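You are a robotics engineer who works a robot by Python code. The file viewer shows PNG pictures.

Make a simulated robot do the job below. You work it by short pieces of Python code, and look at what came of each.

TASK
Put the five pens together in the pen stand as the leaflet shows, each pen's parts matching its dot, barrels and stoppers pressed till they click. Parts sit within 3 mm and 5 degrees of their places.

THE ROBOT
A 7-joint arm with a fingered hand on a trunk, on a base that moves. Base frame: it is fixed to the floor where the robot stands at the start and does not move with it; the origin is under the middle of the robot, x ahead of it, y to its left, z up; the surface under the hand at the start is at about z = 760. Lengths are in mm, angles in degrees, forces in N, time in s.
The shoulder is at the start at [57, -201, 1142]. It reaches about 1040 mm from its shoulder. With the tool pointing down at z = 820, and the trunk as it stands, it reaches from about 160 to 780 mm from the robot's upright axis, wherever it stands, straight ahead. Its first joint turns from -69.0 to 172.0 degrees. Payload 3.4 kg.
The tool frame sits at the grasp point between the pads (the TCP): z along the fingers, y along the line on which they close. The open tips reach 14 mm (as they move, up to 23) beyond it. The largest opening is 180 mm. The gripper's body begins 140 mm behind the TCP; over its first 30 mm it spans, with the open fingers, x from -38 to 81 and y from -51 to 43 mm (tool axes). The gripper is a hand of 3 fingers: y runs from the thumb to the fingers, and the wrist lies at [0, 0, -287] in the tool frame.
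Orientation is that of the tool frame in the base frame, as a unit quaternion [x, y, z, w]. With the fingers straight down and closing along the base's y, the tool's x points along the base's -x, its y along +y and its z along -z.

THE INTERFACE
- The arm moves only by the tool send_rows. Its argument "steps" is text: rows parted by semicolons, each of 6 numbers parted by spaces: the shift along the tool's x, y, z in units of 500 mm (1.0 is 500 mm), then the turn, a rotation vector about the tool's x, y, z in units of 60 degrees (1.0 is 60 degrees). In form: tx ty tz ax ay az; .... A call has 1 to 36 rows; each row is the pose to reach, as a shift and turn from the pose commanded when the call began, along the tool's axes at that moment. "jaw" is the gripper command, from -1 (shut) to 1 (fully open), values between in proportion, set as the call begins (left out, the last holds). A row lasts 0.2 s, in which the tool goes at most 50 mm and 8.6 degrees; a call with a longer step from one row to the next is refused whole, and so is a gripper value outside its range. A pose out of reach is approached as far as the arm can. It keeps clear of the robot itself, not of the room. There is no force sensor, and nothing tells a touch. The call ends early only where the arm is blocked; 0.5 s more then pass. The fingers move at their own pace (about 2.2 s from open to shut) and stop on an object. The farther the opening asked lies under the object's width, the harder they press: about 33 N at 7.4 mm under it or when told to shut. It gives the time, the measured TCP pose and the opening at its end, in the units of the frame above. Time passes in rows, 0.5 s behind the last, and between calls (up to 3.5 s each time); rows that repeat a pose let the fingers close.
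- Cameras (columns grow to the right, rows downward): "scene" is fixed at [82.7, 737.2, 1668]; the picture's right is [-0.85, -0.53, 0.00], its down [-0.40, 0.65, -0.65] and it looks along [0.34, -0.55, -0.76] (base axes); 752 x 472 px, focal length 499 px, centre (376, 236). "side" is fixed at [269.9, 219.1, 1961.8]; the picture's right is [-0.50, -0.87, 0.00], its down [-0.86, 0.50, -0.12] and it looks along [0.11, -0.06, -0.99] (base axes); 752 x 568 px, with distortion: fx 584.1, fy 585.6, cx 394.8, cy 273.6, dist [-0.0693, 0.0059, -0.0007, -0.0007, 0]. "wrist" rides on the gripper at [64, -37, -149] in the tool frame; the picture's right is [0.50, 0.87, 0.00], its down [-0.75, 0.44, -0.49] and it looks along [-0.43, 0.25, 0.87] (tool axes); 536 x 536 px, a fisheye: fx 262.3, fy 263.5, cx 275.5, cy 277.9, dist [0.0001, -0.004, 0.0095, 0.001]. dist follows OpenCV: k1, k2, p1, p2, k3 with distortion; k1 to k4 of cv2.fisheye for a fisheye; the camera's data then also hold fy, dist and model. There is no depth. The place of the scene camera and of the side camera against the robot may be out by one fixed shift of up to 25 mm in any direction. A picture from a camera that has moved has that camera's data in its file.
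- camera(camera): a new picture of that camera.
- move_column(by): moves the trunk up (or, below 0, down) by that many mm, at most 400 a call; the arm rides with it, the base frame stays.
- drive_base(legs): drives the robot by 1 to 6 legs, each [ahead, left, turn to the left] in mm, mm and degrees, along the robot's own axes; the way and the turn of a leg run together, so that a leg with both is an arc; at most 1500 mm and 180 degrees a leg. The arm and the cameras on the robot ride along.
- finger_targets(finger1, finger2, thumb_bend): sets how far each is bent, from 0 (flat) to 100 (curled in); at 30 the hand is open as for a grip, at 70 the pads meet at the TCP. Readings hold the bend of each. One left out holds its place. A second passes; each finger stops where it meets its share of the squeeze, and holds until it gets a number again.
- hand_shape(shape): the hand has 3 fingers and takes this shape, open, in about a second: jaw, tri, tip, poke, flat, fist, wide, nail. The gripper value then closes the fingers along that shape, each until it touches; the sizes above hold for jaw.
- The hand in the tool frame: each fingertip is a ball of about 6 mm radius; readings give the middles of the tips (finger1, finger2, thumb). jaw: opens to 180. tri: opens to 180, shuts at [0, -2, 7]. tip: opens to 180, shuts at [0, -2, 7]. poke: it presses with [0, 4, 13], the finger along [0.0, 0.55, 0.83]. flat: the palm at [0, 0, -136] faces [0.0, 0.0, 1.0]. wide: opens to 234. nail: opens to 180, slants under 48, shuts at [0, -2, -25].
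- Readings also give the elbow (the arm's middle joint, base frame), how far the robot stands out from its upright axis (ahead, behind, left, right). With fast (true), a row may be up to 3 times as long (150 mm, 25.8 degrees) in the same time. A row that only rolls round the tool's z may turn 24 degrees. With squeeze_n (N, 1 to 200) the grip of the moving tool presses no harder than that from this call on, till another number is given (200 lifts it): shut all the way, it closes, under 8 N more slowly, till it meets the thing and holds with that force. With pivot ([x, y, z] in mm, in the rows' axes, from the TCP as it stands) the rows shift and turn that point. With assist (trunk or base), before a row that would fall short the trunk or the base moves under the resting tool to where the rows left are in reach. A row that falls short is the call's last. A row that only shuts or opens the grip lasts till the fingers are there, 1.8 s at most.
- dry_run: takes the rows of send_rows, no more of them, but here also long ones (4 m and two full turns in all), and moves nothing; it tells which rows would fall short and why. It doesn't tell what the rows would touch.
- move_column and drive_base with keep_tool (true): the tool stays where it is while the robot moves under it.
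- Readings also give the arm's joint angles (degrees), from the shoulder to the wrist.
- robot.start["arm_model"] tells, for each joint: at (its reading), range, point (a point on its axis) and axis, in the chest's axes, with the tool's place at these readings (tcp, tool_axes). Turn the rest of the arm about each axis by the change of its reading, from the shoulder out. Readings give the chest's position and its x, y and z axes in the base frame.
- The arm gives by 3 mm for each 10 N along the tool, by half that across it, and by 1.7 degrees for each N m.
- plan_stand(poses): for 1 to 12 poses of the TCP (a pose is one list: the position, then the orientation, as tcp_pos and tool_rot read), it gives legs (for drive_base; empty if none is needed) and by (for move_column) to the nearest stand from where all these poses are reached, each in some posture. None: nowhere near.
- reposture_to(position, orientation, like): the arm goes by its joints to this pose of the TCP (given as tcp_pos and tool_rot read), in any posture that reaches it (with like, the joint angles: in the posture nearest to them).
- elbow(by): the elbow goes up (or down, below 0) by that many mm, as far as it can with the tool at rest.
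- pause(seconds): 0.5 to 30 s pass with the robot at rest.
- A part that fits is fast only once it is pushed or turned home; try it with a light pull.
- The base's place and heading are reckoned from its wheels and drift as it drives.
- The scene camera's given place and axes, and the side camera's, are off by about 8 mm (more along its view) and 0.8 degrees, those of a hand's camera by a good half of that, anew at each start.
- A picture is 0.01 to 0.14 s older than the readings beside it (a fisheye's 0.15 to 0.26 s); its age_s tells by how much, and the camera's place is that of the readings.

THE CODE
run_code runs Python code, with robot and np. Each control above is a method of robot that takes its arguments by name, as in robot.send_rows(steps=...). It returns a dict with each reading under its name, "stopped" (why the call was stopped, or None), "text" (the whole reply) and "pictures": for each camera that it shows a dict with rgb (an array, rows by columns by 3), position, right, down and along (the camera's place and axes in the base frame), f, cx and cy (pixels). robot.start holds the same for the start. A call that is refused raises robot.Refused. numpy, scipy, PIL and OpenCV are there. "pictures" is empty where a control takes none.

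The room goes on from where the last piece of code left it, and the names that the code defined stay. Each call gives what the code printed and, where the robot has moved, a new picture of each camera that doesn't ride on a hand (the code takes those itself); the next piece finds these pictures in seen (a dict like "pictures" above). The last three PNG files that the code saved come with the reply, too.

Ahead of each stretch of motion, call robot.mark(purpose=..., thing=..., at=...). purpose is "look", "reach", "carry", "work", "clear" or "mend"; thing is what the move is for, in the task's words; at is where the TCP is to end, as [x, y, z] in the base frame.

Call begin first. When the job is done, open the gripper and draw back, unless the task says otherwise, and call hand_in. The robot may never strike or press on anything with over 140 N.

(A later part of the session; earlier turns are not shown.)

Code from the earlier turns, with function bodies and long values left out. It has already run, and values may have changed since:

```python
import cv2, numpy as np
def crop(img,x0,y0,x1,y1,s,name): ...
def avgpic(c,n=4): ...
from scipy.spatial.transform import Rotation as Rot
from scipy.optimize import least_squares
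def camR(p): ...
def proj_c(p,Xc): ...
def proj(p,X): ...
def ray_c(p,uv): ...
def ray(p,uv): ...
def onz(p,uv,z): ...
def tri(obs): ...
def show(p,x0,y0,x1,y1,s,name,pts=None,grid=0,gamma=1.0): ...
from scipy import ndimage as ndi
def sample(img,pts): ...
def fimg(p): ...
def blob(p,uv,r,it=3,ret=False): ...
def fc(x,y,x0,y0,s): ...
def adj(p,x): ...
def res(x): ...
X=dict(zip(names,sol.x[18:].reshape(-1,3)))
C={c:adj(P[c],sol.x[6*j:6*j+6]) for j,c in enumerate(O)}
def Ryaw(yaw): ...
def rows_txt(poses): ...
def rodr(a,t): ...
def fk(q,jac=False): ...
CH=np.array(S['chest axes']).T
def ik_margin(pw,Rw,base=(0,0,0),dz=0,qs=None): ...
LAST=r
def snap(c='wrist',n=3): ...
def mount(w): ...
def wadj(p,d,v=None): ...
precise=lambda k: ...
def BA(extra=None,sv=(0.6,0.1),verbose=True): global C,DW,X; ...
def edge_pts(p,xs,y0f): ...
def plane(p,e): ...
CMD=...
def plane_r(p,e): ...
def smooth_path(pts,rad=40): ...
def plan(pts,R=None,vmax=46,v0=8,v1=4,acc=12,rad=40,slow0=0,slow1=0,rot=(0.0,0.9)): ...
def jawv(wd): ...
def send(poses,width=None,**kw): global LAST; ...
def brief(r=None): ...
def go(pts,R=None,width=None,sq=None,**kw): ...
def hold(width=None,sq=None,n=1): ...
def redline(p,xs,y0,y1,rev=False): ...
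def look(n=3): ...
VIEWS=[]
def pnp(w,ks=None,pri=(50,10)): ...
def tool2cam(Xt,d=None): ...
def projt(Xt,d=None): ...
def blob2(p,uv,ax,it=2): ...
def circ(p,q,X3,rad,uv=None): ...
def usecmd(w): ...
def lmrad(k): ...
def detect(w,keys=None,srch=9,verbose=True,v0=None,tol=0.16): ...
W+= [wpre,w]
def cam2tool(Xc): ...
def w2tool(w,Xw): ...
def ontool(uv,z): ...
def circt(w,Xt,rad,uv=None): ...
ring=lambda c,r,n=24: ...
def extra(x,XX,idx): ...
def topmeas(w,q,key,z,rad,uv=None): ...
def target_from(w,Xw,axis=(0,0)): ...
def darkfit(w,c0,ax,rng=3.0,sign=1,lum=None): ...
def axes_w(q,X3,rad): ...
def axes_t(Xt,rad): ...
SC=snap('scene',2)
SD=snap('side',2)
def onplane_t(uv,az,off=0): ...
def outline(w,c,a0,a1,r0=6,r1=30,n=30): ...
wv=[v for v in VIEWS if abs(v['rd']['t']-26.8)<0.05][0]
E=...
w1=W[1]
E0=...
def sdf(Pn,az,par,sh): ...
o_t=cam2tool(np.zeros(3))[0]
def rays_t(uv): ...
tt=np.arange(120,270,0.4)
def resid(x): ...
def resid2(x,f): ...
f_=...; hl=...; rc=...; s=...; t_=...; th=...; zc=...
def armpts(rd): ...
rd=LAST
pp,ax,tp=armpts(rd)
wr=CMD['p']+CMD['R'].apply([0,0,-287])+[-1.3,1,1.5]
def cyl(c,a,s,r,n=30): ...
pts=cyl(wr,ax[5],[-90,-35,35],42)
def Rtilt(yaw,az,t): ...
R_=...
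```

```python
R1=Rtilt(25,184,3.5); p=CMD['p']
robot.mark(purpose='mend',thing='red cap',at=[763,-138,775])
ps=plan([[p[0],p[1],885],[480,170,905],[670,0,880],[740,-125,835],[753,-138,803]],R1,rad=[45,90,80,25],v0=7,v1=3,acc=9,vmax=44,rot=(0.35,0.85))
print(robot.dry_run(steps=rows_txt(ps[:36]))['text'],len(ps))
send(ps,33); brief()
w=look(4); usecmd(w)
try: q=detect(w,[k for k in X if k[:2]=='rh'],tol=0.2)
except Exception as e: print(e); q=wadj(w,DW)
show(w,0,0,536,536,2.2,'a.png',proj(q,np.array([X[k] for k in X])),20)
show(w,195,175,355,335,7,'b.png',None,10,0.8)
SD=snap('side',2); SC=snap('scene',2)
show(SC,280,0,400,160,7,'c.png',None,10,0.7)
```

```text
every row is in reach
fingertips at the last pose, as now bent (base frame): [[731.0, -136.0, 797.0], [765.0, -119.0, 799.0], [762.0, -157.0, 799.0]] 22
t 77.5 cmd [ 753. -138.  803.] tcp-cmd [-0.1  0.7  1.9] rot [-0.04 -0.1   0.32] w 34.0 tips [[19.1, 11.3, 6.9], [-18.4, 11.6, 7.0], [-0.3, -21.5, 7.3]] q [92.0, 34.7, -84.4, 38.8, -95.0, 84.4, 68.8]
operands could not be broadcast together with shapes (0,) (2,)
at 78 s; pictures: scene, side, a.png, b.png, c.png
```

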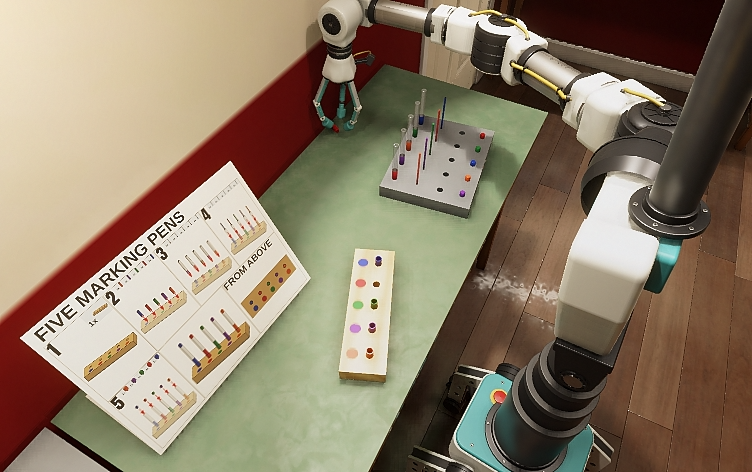

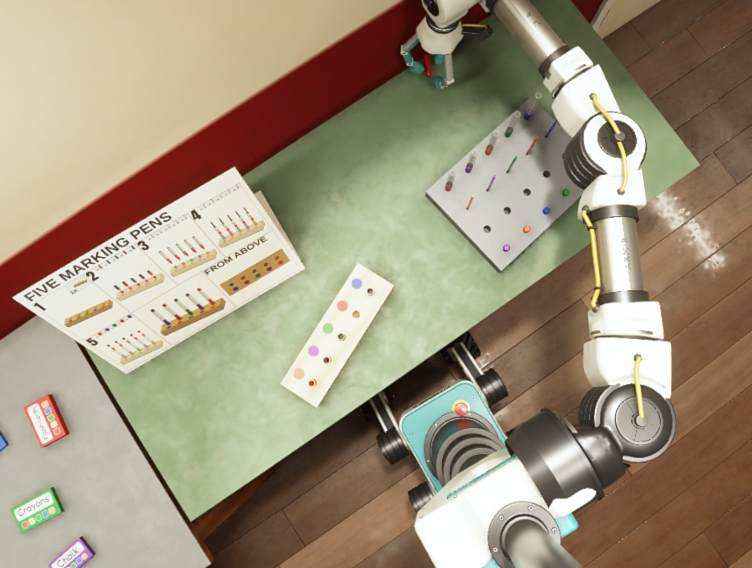

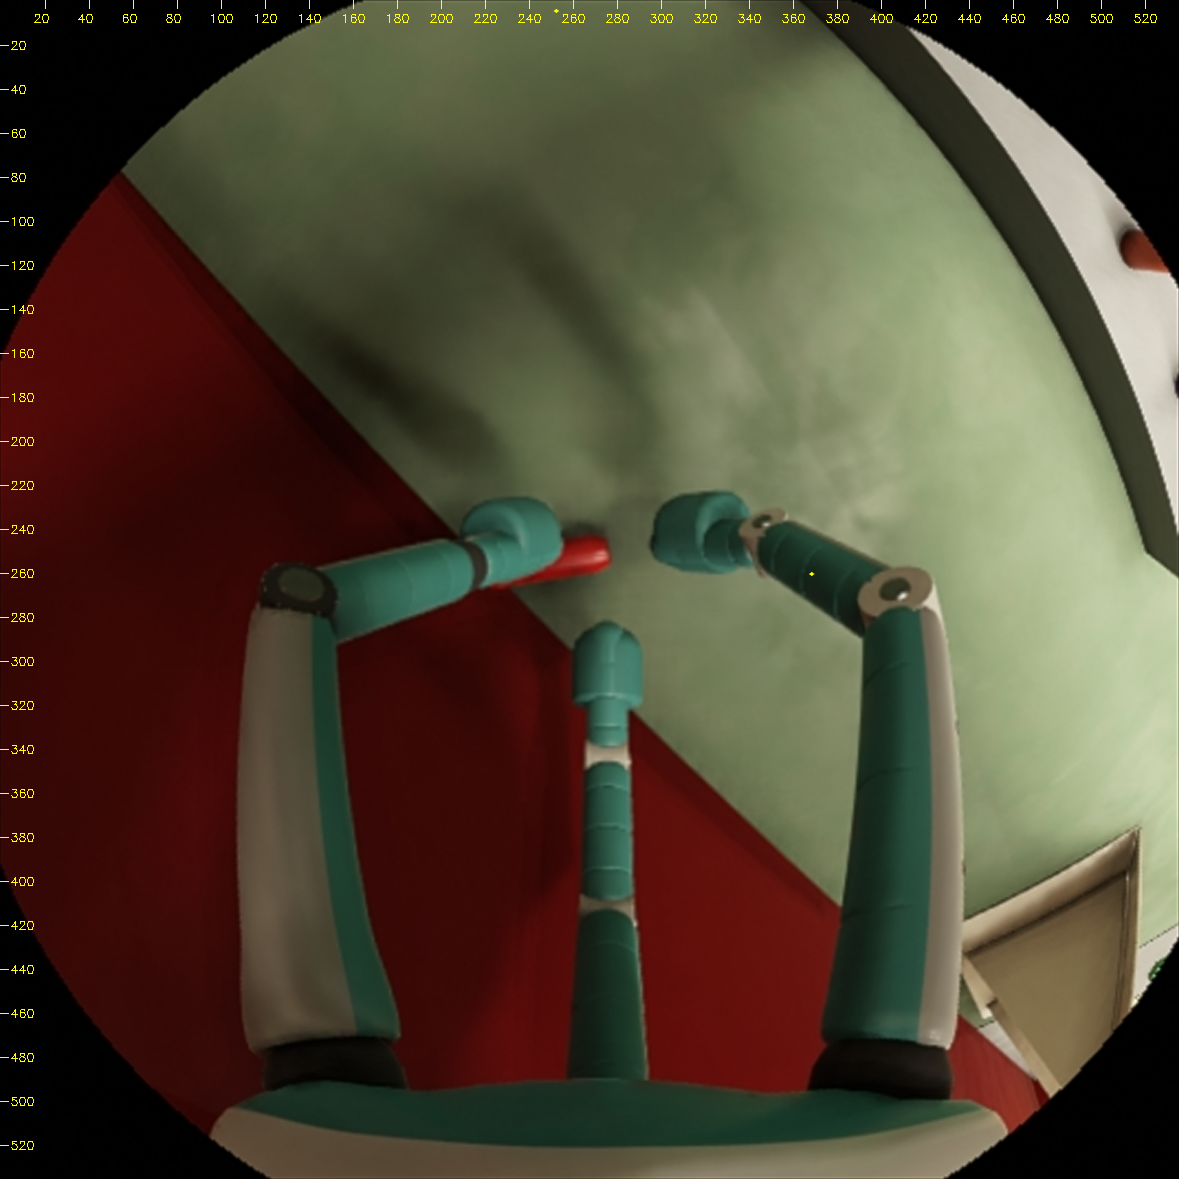

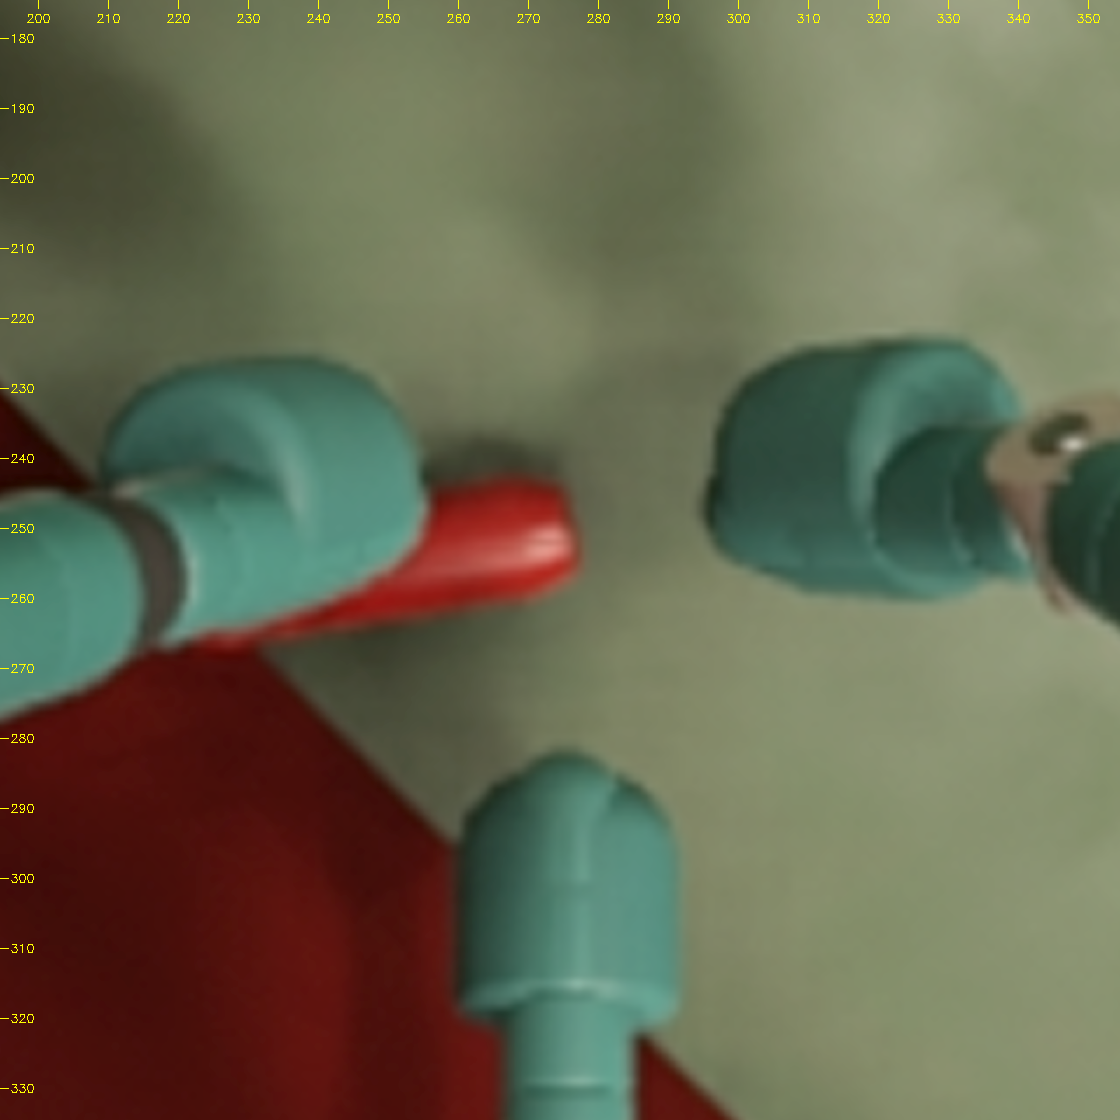

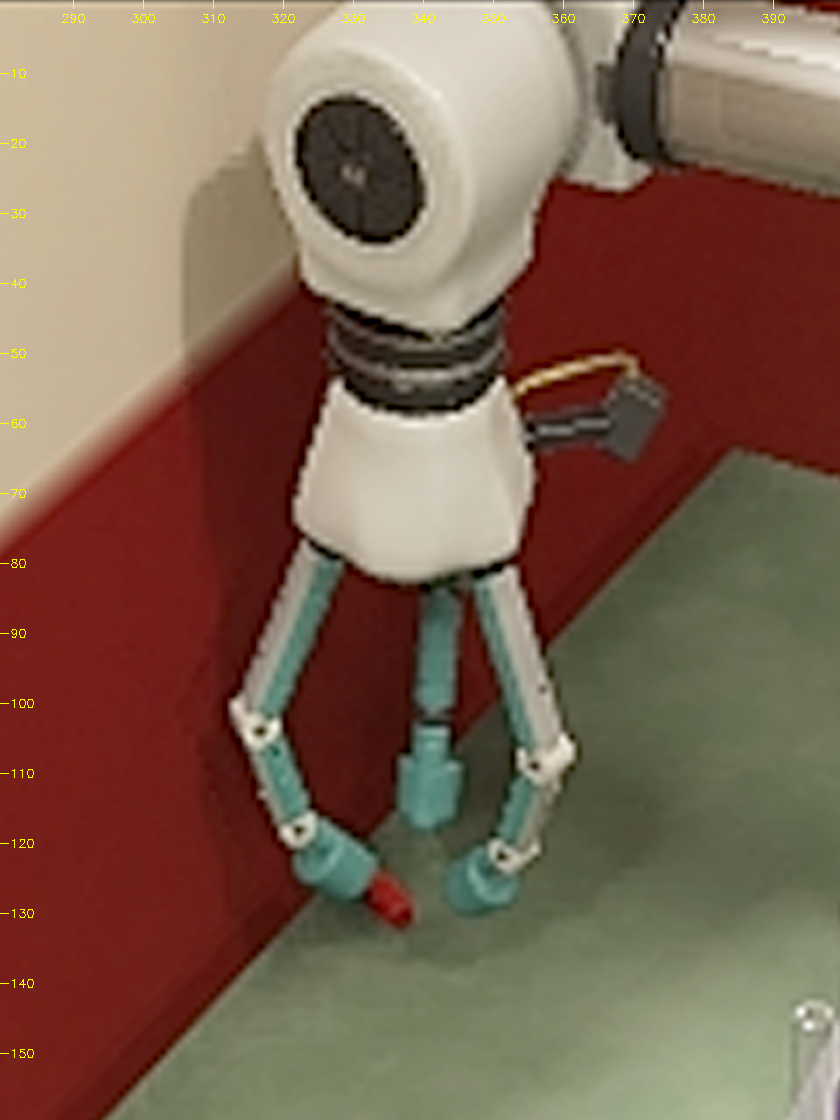

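```python
q=wadj(w,DW,np.array([0,0,0.8,0,0,0]))
ce=onz(q,[[275.8,250.3]],765)[0]; print('closed end',ce)
e_=onz(q,[[268,260.4],[245,263.7],[226,267.0]],765); print(e_, np.degrees(np.arctan2(*(e_[2]-e_[0])[1::-1])))
print('upper',onz(q,[[268,243.0],[256,244.6]],765))
print('table edge',onz(q,[[56,79],[205,242],[232,268],[258,294],[288,324],[381,411]],758))
print('w3 closed end',onz(wadj(W[3],DW,W[3]['v']),[[205.7,336.3],[172.3,326.3]],765), tri([(wadj(W[3],DW,W[3]['v']),(205.7,336.3)),(wadj(W[2],DW,W[2]['v']),(218.7,207))]))
def handmodel(p,R,rad=(22.5,22.5,22.5)):
    out={}
    for nm,az,r_ in zip(['f1','f2','th'],[30,150,270],rad):
        e=np.array([np.cos(np.radians(az)),np.sin(np.radians(az)),0]); kn=56+(r_-11)*0.58
        out[nm]=dict(ball=p+R.apply(e*r_+[0,0,6.5]),slv=p+R.apply(e*(r_+9.7)+[0,0,0.9]),kn=p+R.apply(e*kn+[0,0,-72]),rim=p+R.apply(e*(r_+13)+[0,0,15]))
    return out
wn=np.array([np.cos(np.radians(4.43)),np.sin(np.radians(4.43)),0]); wall=lambda P_:(np.array([811.26,-140,0])-P_)@wn
u=np.array([np.cos(np.radians(-24.5)),np.sin(np.radians(-24.5)),0]); nn=np.array([-u[1],u[0],0])
for pc in [[763,-138,775],[762,-139,775]]:
    for r_ in [22.5,15]:
        for k,v in handmodel(np.array(pc,float),R1,(22.5,r_,r_)).items(): print(r_,k,'ball s,n,z',np.round([(v['ball']-ce)@u,(v['ball']-ce)@nn,v['ball'][2]],1),'slv n',round((v['slv']-ce)@nn,1),'rim z',round(v['rim'][2],1),'knuckle-wall',round(wall(v['kn']),1))
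```

```text
closed end [ 758.27 -132.52  765.  ]
[[ 768.81 -128.63  765.  ]
 [ 786.47 -136.83  765.  ]
 [ 801.98 -143.51  765.  ]] -24.163452108044016
upper [[ 759.69 -141.18  765.  ]
 [ 768.39 -145.43  765.  ]]
table edge [[ 819.49 -386.82  758.  ]
 [ 805.29 -170.18  758.  ]
 [ 801.99 -137.52  758.  ]
 [ 799.56 -102.91  758.  ]
 [ 796.79  -57.33  758.  ]
 [ 779.28  181.53  758.  ]]
w3 closed end [[ 759.78 -134.85  765.  ]
 [ 800.5  -150.47  765.  ]] (array([ 760.4 , -131.02,  760.9 ]), [array([0.8, 0.1]), array([-1.1, -0.1])])
22.5 f1 ball s,n,z [-14.3 -10.3 767.2] slv n -13.7 rim z 757.9 knuckle-wall 114.1
22.5 f2 ball s,n,z [ 11.   19.3 769.4] slv n 28.6 rim z 761.4 knuckle-wall 12.6
22.5 th ball s,n,z [ 24.  -17.5 769. ] slv n -23.9 rim z 760.8 knuckle-wall 30.4
15 f1 ball s,n,z [-14.3 -10.3 767.2] slv n -13.7 rim z 757.9 knuckle-wall 114.1
15 f2 ball s,n,z [  9.6  11.9 769.1] slv n 21.3 rim z 761.1 knuckle-wall 15.4
15 th ball s,n,z [ 18.3 -12.6 768.8] slv n -19.0 rim z 760.6 knuckle-wall 31.9
22.5 f1 ball s,n,z [-14.7 -11.6 767.2] slv n -15.0 rim z 757.9 knuckle-wall 115.1
22.5 f2 ball s,n,z [ 10.5  18.  769.4] slv n 27.3 rim z 761.4 knuckle-wall 13.7
22.5 th ball s,n,z [ 23.5 -18.8 769. ] slv n -25.2 rim z 760.8 knuckle-wall 31.5
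15 f1 ball s,n,z [-14.7 -11.6 767.2] slv n -15.0 rim z 757.9 knuckle-wall 115.1
15 f2 ball s,n,z [  9.1  10.6 769.1] slv n 20.0 rim z 761.1 knuckle-wall 16.5
15 th ball s,n,z [ 17.8 -13.9 768.8] slv n -20.4 rim z 760.6 knuckle-wall 33.0
at 78 s; pictures: none, as the robot has not moved
```

```python
go([[760,-137.5,792],[761,-137.5,774.3]],rad=8,vmax=9,v0=4,v1=3,acc=3,sq=8)
w=look(3); usecmd(w)
show(w,195,195,355,335,7,'a.png',None,10,0.7)
q=wadj(w,DW,np.array([0,0,0.8,0,0,0]))
print(proj(q,np.array([ce,ce+46*u,ce+10*u+7*nn,ce+10*u-7*nn])))
```

```text
t 78.9 cmd [ 761.  -137.5  774.3] tcp-cmd [-0.7  0.7  3.4] rot [ 0.07 -0.08  0.32] w 34.0 tips [[19.1, 11.3, 6.9], [-18.4, 11.6, 7.0], [-0.3, -21.5, 7.3]] q [90.0, 32.2, -84.4, 34.1, -95.0, 82.1, 66.5]
[[282.97 262.16]
 [220.36 271.43]
 [270.78 272.76]
 [266.8  255.33]]
at 79 s; pictures: scene, side, a.png
```

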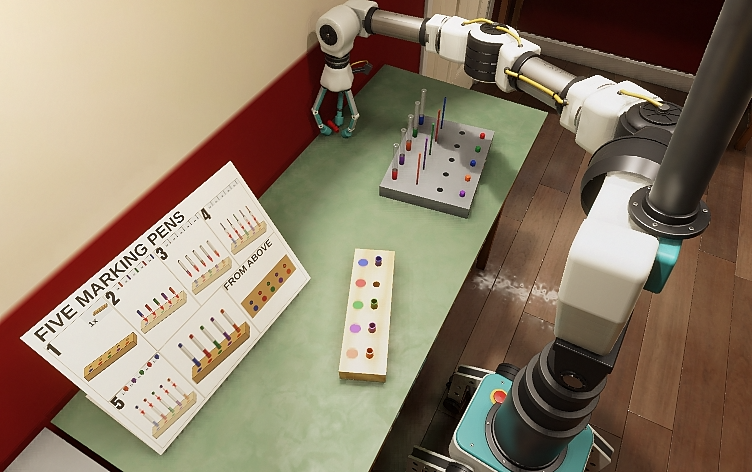

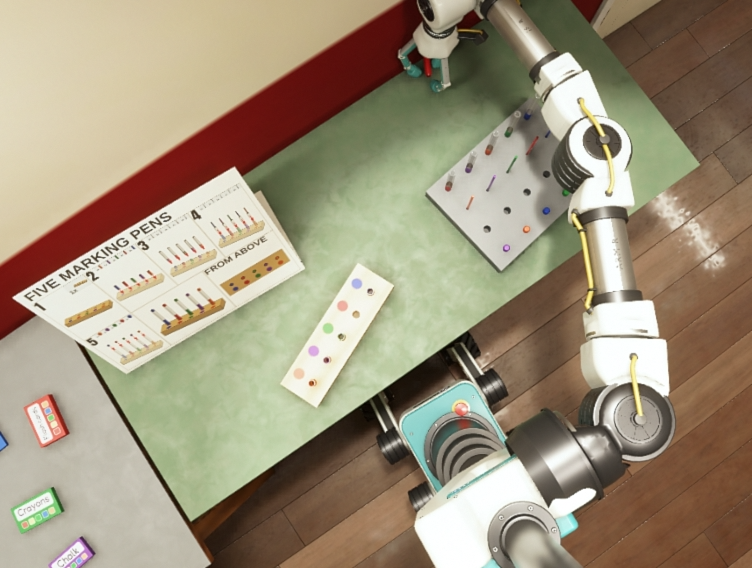

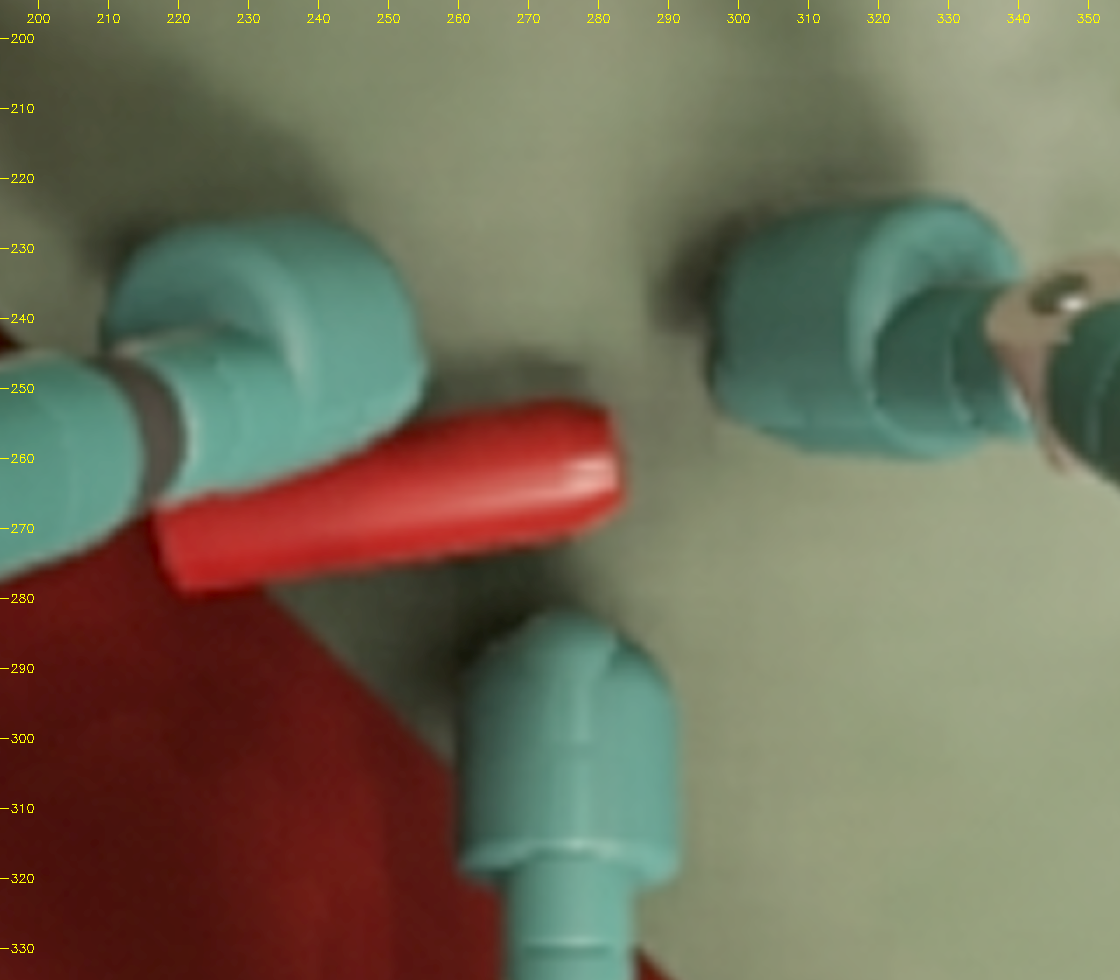

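```python
LAST=robot.finger_targets(finger2=71,thumb_bend=71); brief(); print(LAST['bend'])
w=look(3); usecmd(w)
show(w,195,195,355,335,7,'a.png',None,10,0.7)
```

```text
t 80.4 cmd [ 761.  -137.5  774.3] tcp-cmd [-0.6  0.6  3.4] rot [0.04 0.03 0.43] w 15.5 tips [[19.1, 11.3, 6.9], [-9.2, 8.4, 6.6], [-0.7, -13.1, 8.0]] q [90.0, 32.2, -84.4, 34.1, -95.0, 82.0, 66.5]
[63.0, 68.0, 68.0]
at 80 s; pictures: scene, side, a.png
```

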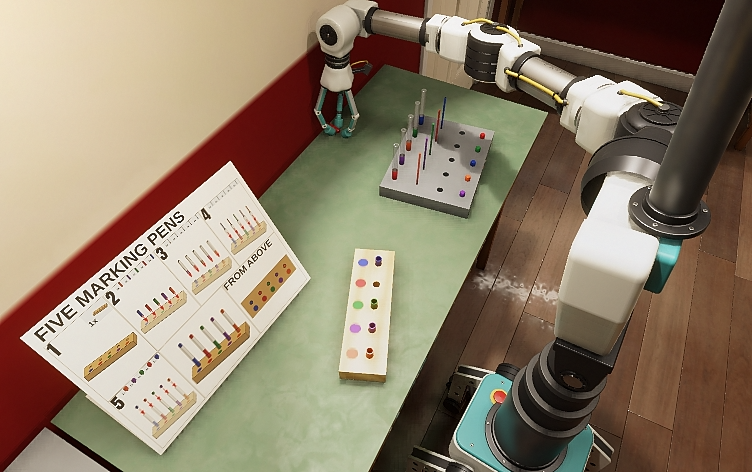

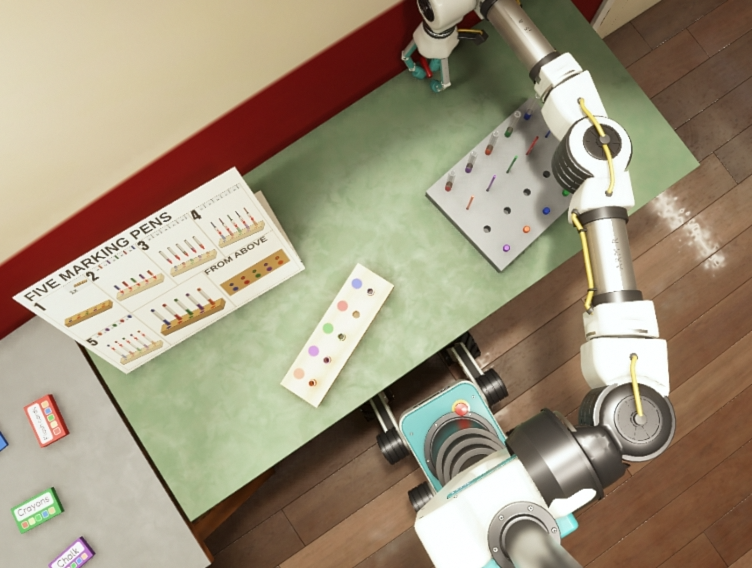

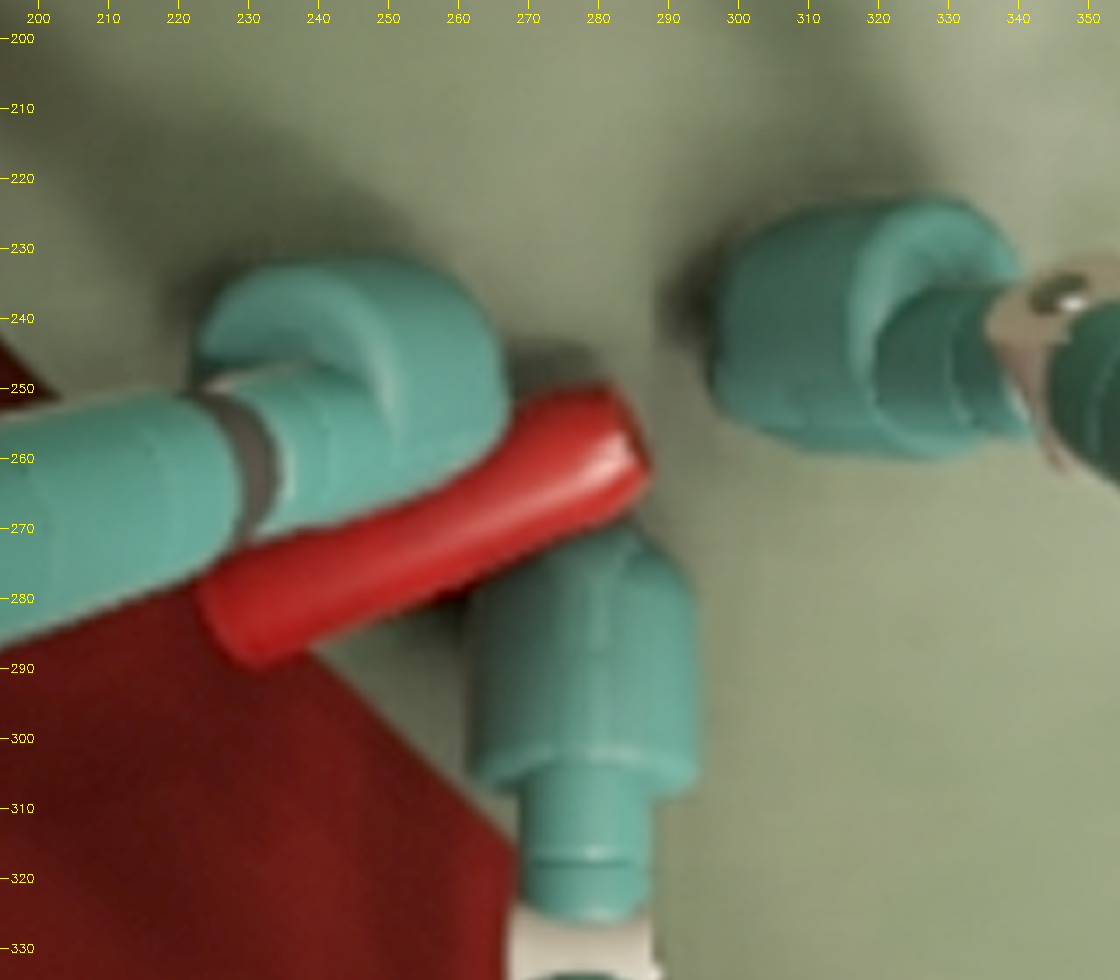

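```python
wp=w
go([[756,-137,778],[715,-120,783]],rad=4,vmax=14,v0=3,v1=5,acc=3)
w=look(3); usecmd(w)
show(w,195,195,355,335,7,'a.png',None,10,0.7)
```

```text
t 82.3 cmd [ 715. -120.  783.] tcp-cmd [-1.8 -0.7  2.4] rot [0.04 0.03 0.43] w 14.5 tips [[19.1, 11.3, 6.9], [-9.4, 8.7, 8.2], [-0.2, -10.8, 7.1]] q [89.7, 41.1, -84.8, 54.2, -95.7, 83.1, 77.9]
at 82 s; pictures: scene, side, a.png
```

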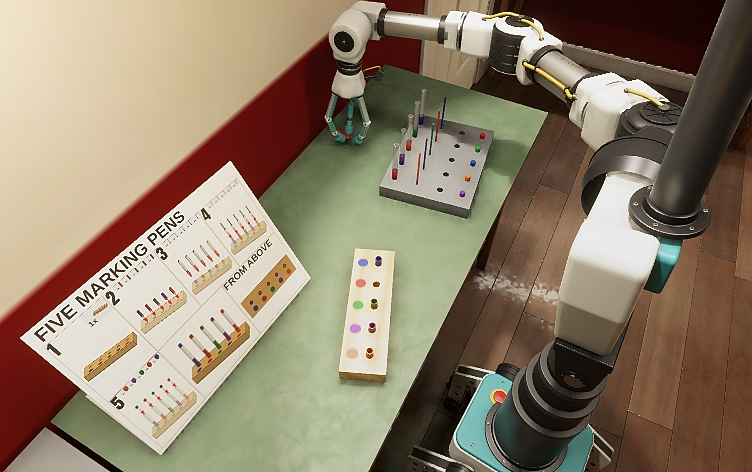

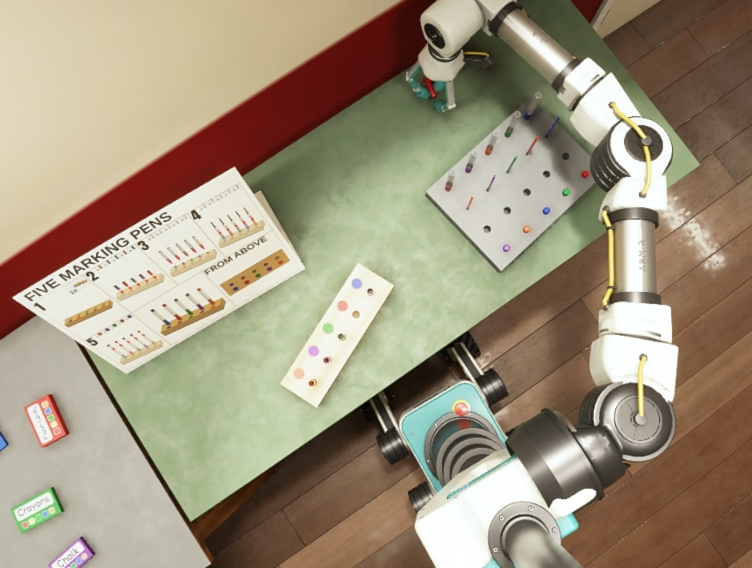

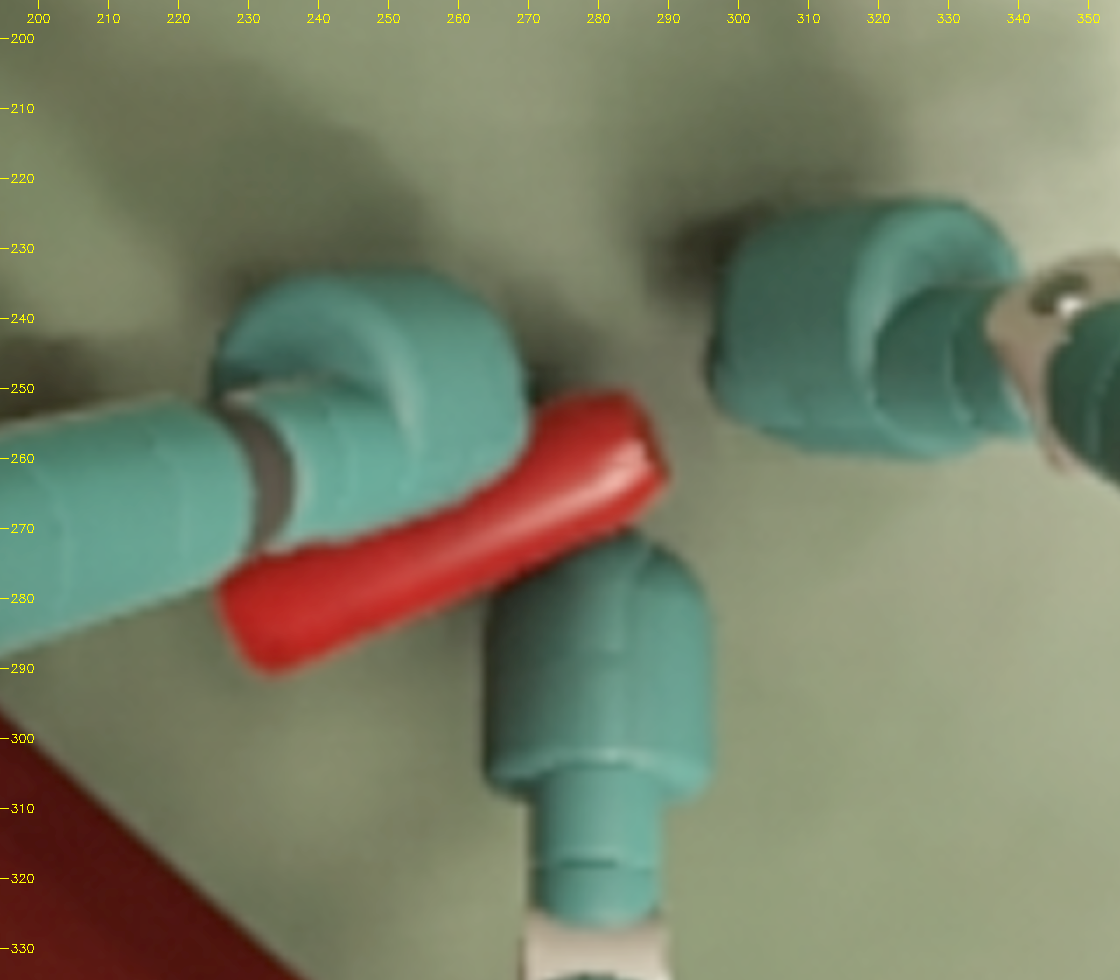

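```python
R2=Rot.from_euler('z',-18,degrees=True)*R1
robot.mark(purpose='mend',thing='red cap',at=[520,115,775])
go([[665,20,792],[540,112,790],[520,115,783],[520,115,774.0]],R2,rad=[70,20,5],vmax=36,v0=6,v1=3,acc=7,rot=(0.1,0.75))
w=look(3); usecmd(w)
show(w,0,0,536,536,2.2,'a.png',None,20,0.9)
show(w,195,195,355,335,7,'b.png',None,10,0.7)
```

```text
t 86.3 cmd [520. 115. 774.] tcp-cmd [-2.  -0.4  3.7] rot [0.09 0.48 0.45] w 14.4 tips [[19.1, 11.3, 6.9], [-9.4, 8.7, 8.2], [-0.2, -10.8, 7.1]] q [87.8, 37.1, -87.7, 99.6, -101.2, 87.2, 145.3]
at 86 s; pictures: scene, side, a.png, b.png
```

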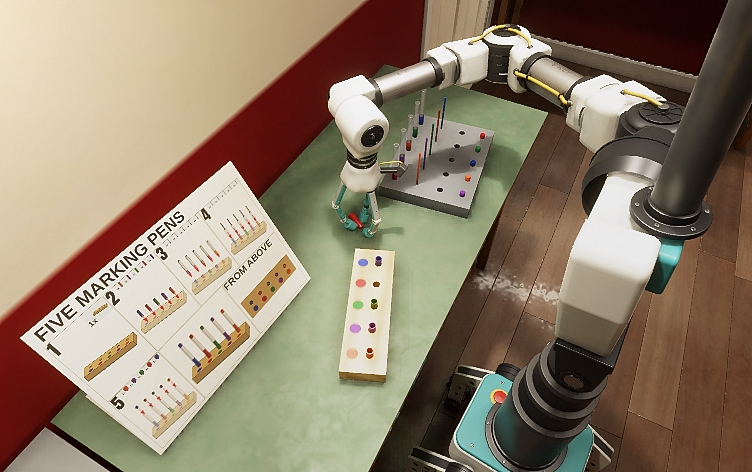

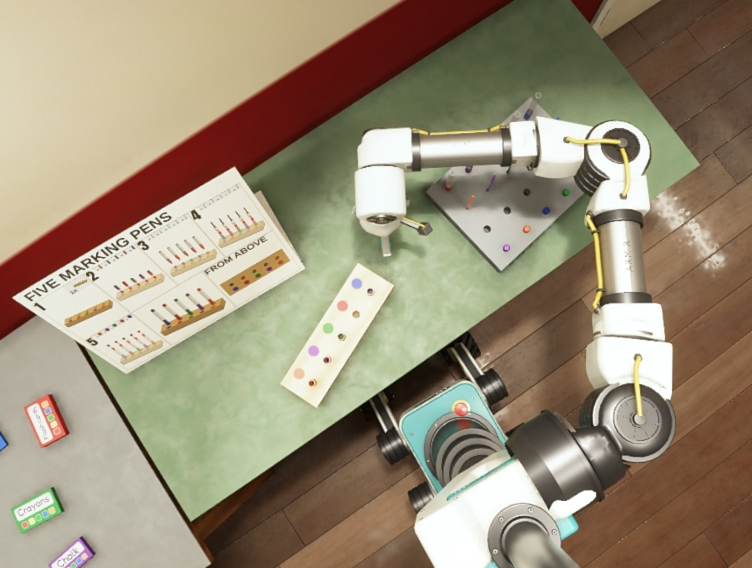

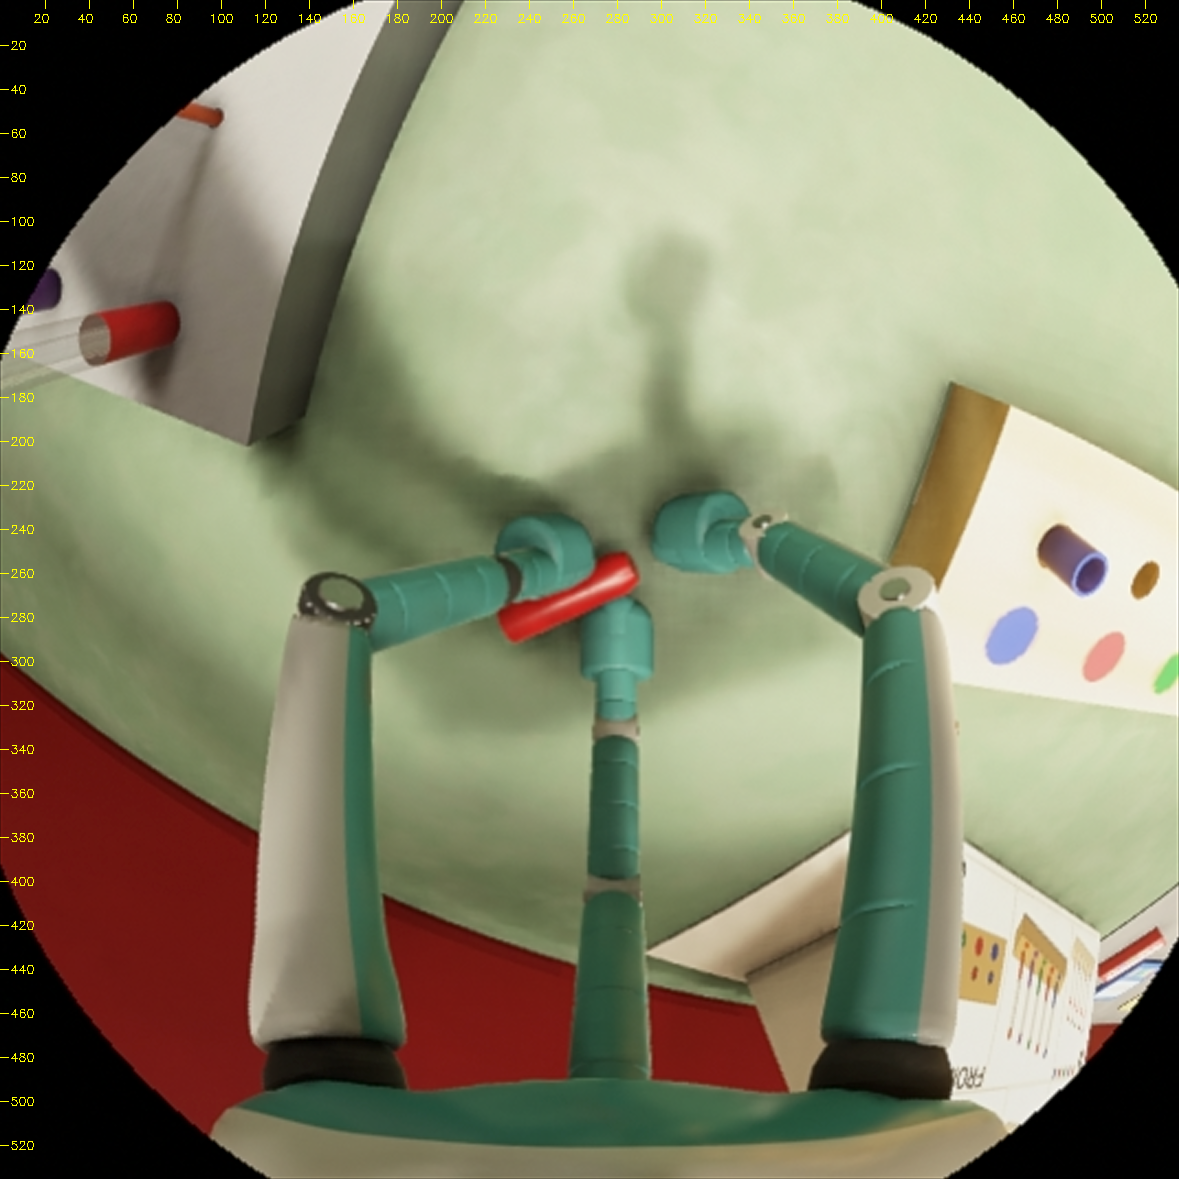

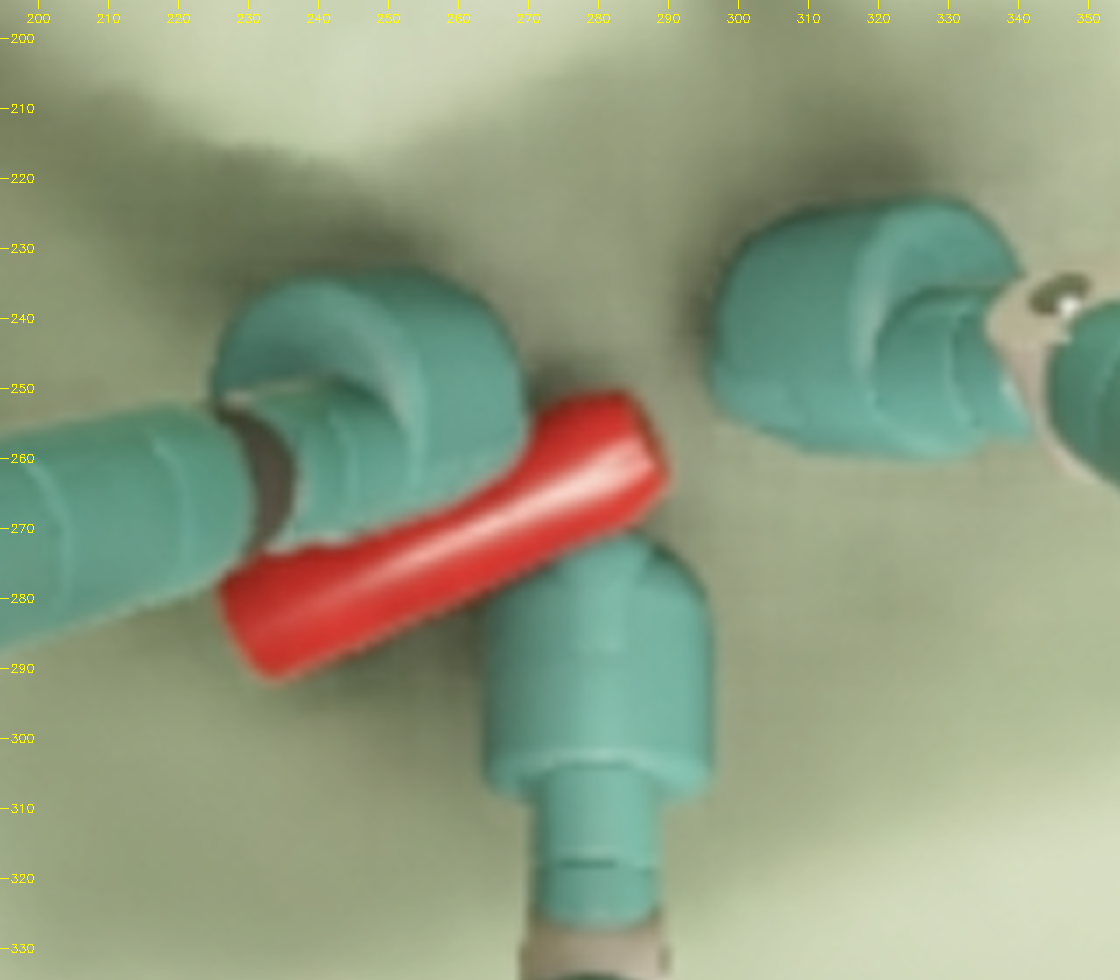

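```python
hold(width=33)
w=look(3); usecmd(w)
q=detect(w,['d0','d1','h1'],tol=0.3)
show(w,195,195,355,335,7,'a.png',None,10,0.7)
show(w,400,160,536,330,7,'b.png',proj(q,np.array([X[k] for k in X])),10,0.9)
```

```text
t 87.2 cmd [520. 115. 774.] tcp-cmd [-0.8  0.1  1.6] rot [-0.1  -0.1   0.46] w 23.1 tips [[23.1, 12.3, 6.9], [-12.3, 11.1, 7.7], [-0.5, -14.3, 6.7]] q [87.8, 37.3, -87.8, 100.1, -101.8, 87.1, 145.8]
v [-1.26  0.28  0.7   0.    0.    0.  ] used {'d1': (np.float64(0.09), np.float64(0.17))} maxres 0.0
at 87 s; pictures: scene, side, a.png, b.png
```

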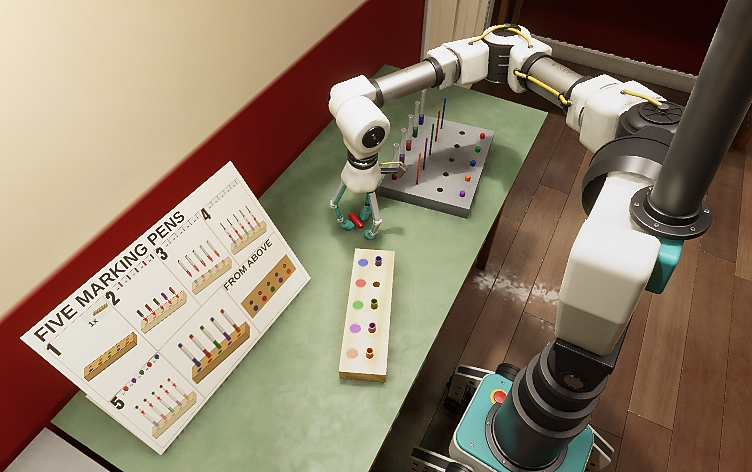

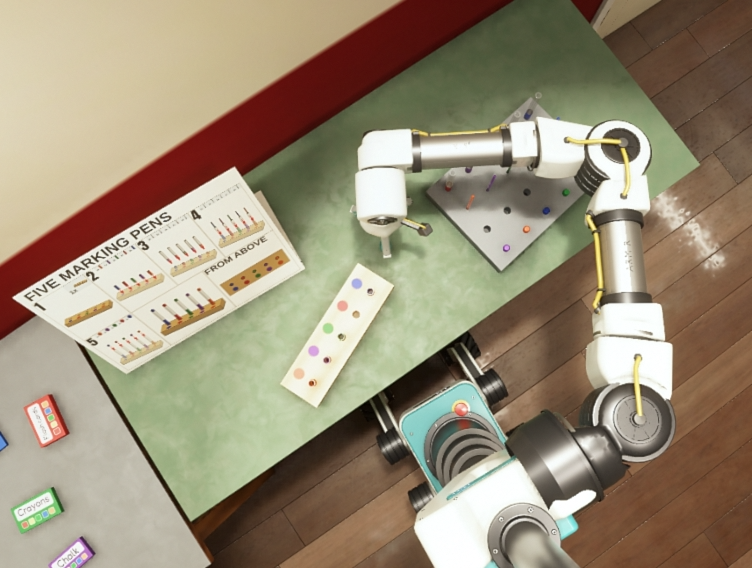

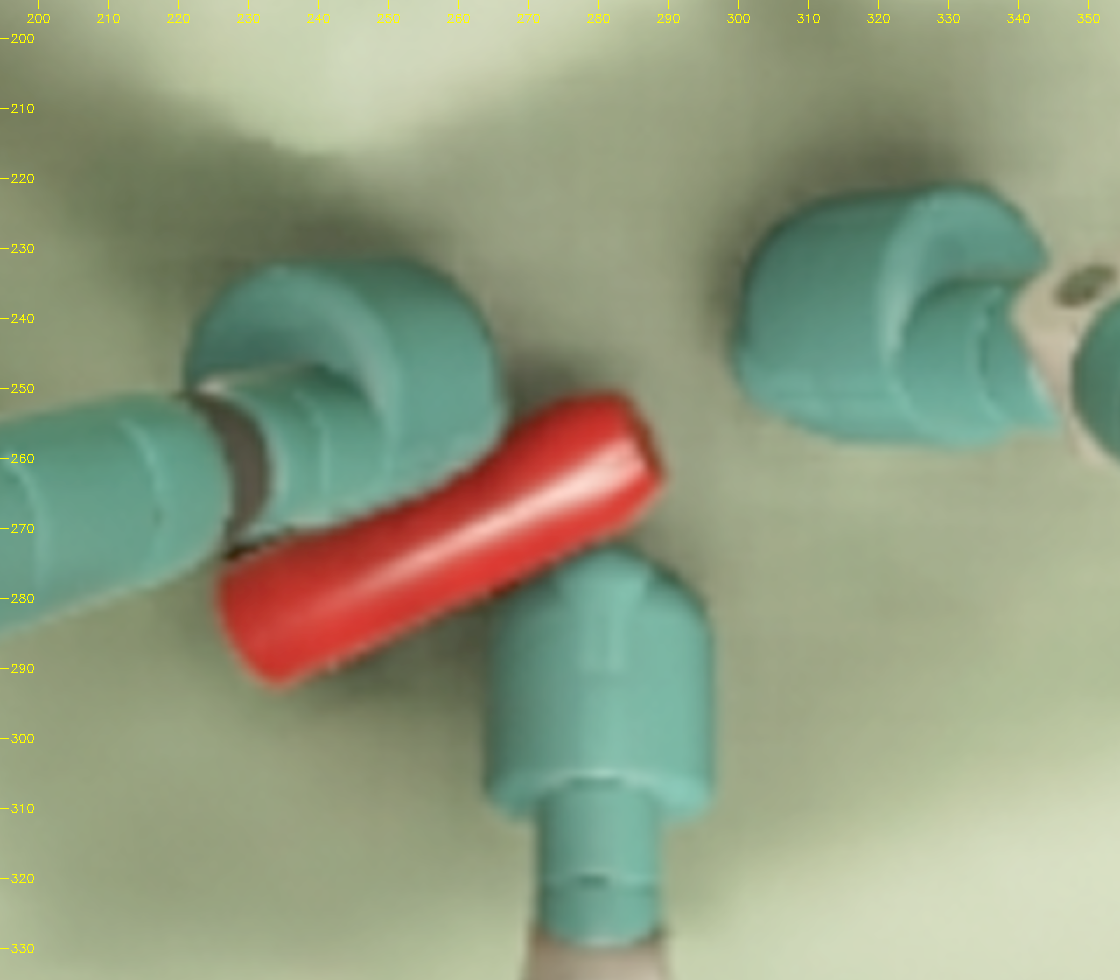

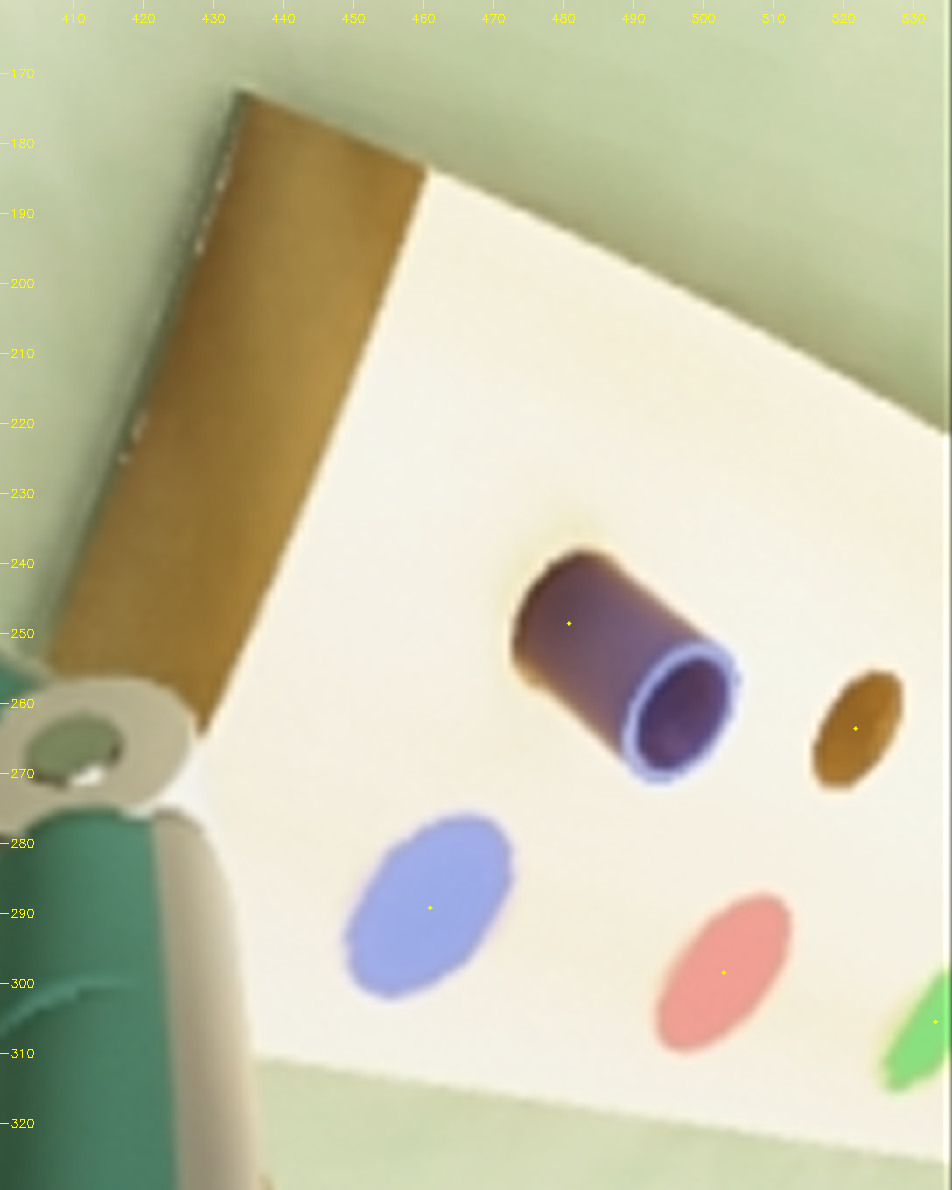

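```python
w2=snap('wrist',2)
show(w2,195,195,355,335,7,'a.png',None,10,0.7)
print(LAST['text'])
```

```text
t: 87.2
tcp_pos: [519.2, 115.1, 775.6]
tool_rot: [-0.065, 0.997, -0.01, 0.03]
grip_width: 23.1
shape: jaw
bend: [61.0, 66.0, 66.0]
fingertips: [[23.1, 12.3, 6.9], [-12.3, 11.1, 7.7], [-0.5, -14.3, 6.7]]
joint angles: [87.8, 37.3, -87.8, 100.1, -101.8, 87.1, 145.8]
elbow: [365.1, -206.8, 1086.7]
joints allow a turn about the tool's z of: [30.0, -310.0]
trunk travel left (down, up): [-248.0, 294.0]
robot x, y, heading: [-8.5, 201.1, -0.1]
stands out: [622.0, 270.0, 266.0, 483.0]
chest position: [29.6, 196.0, 1141.5]
chest axes: [[0.9916, 0.0021, -0.1297], [-0.0017, 1.0, 0.0037], [0.1297, -0.0034, 0.9915]]
at 87 s; pictures: a.png
```

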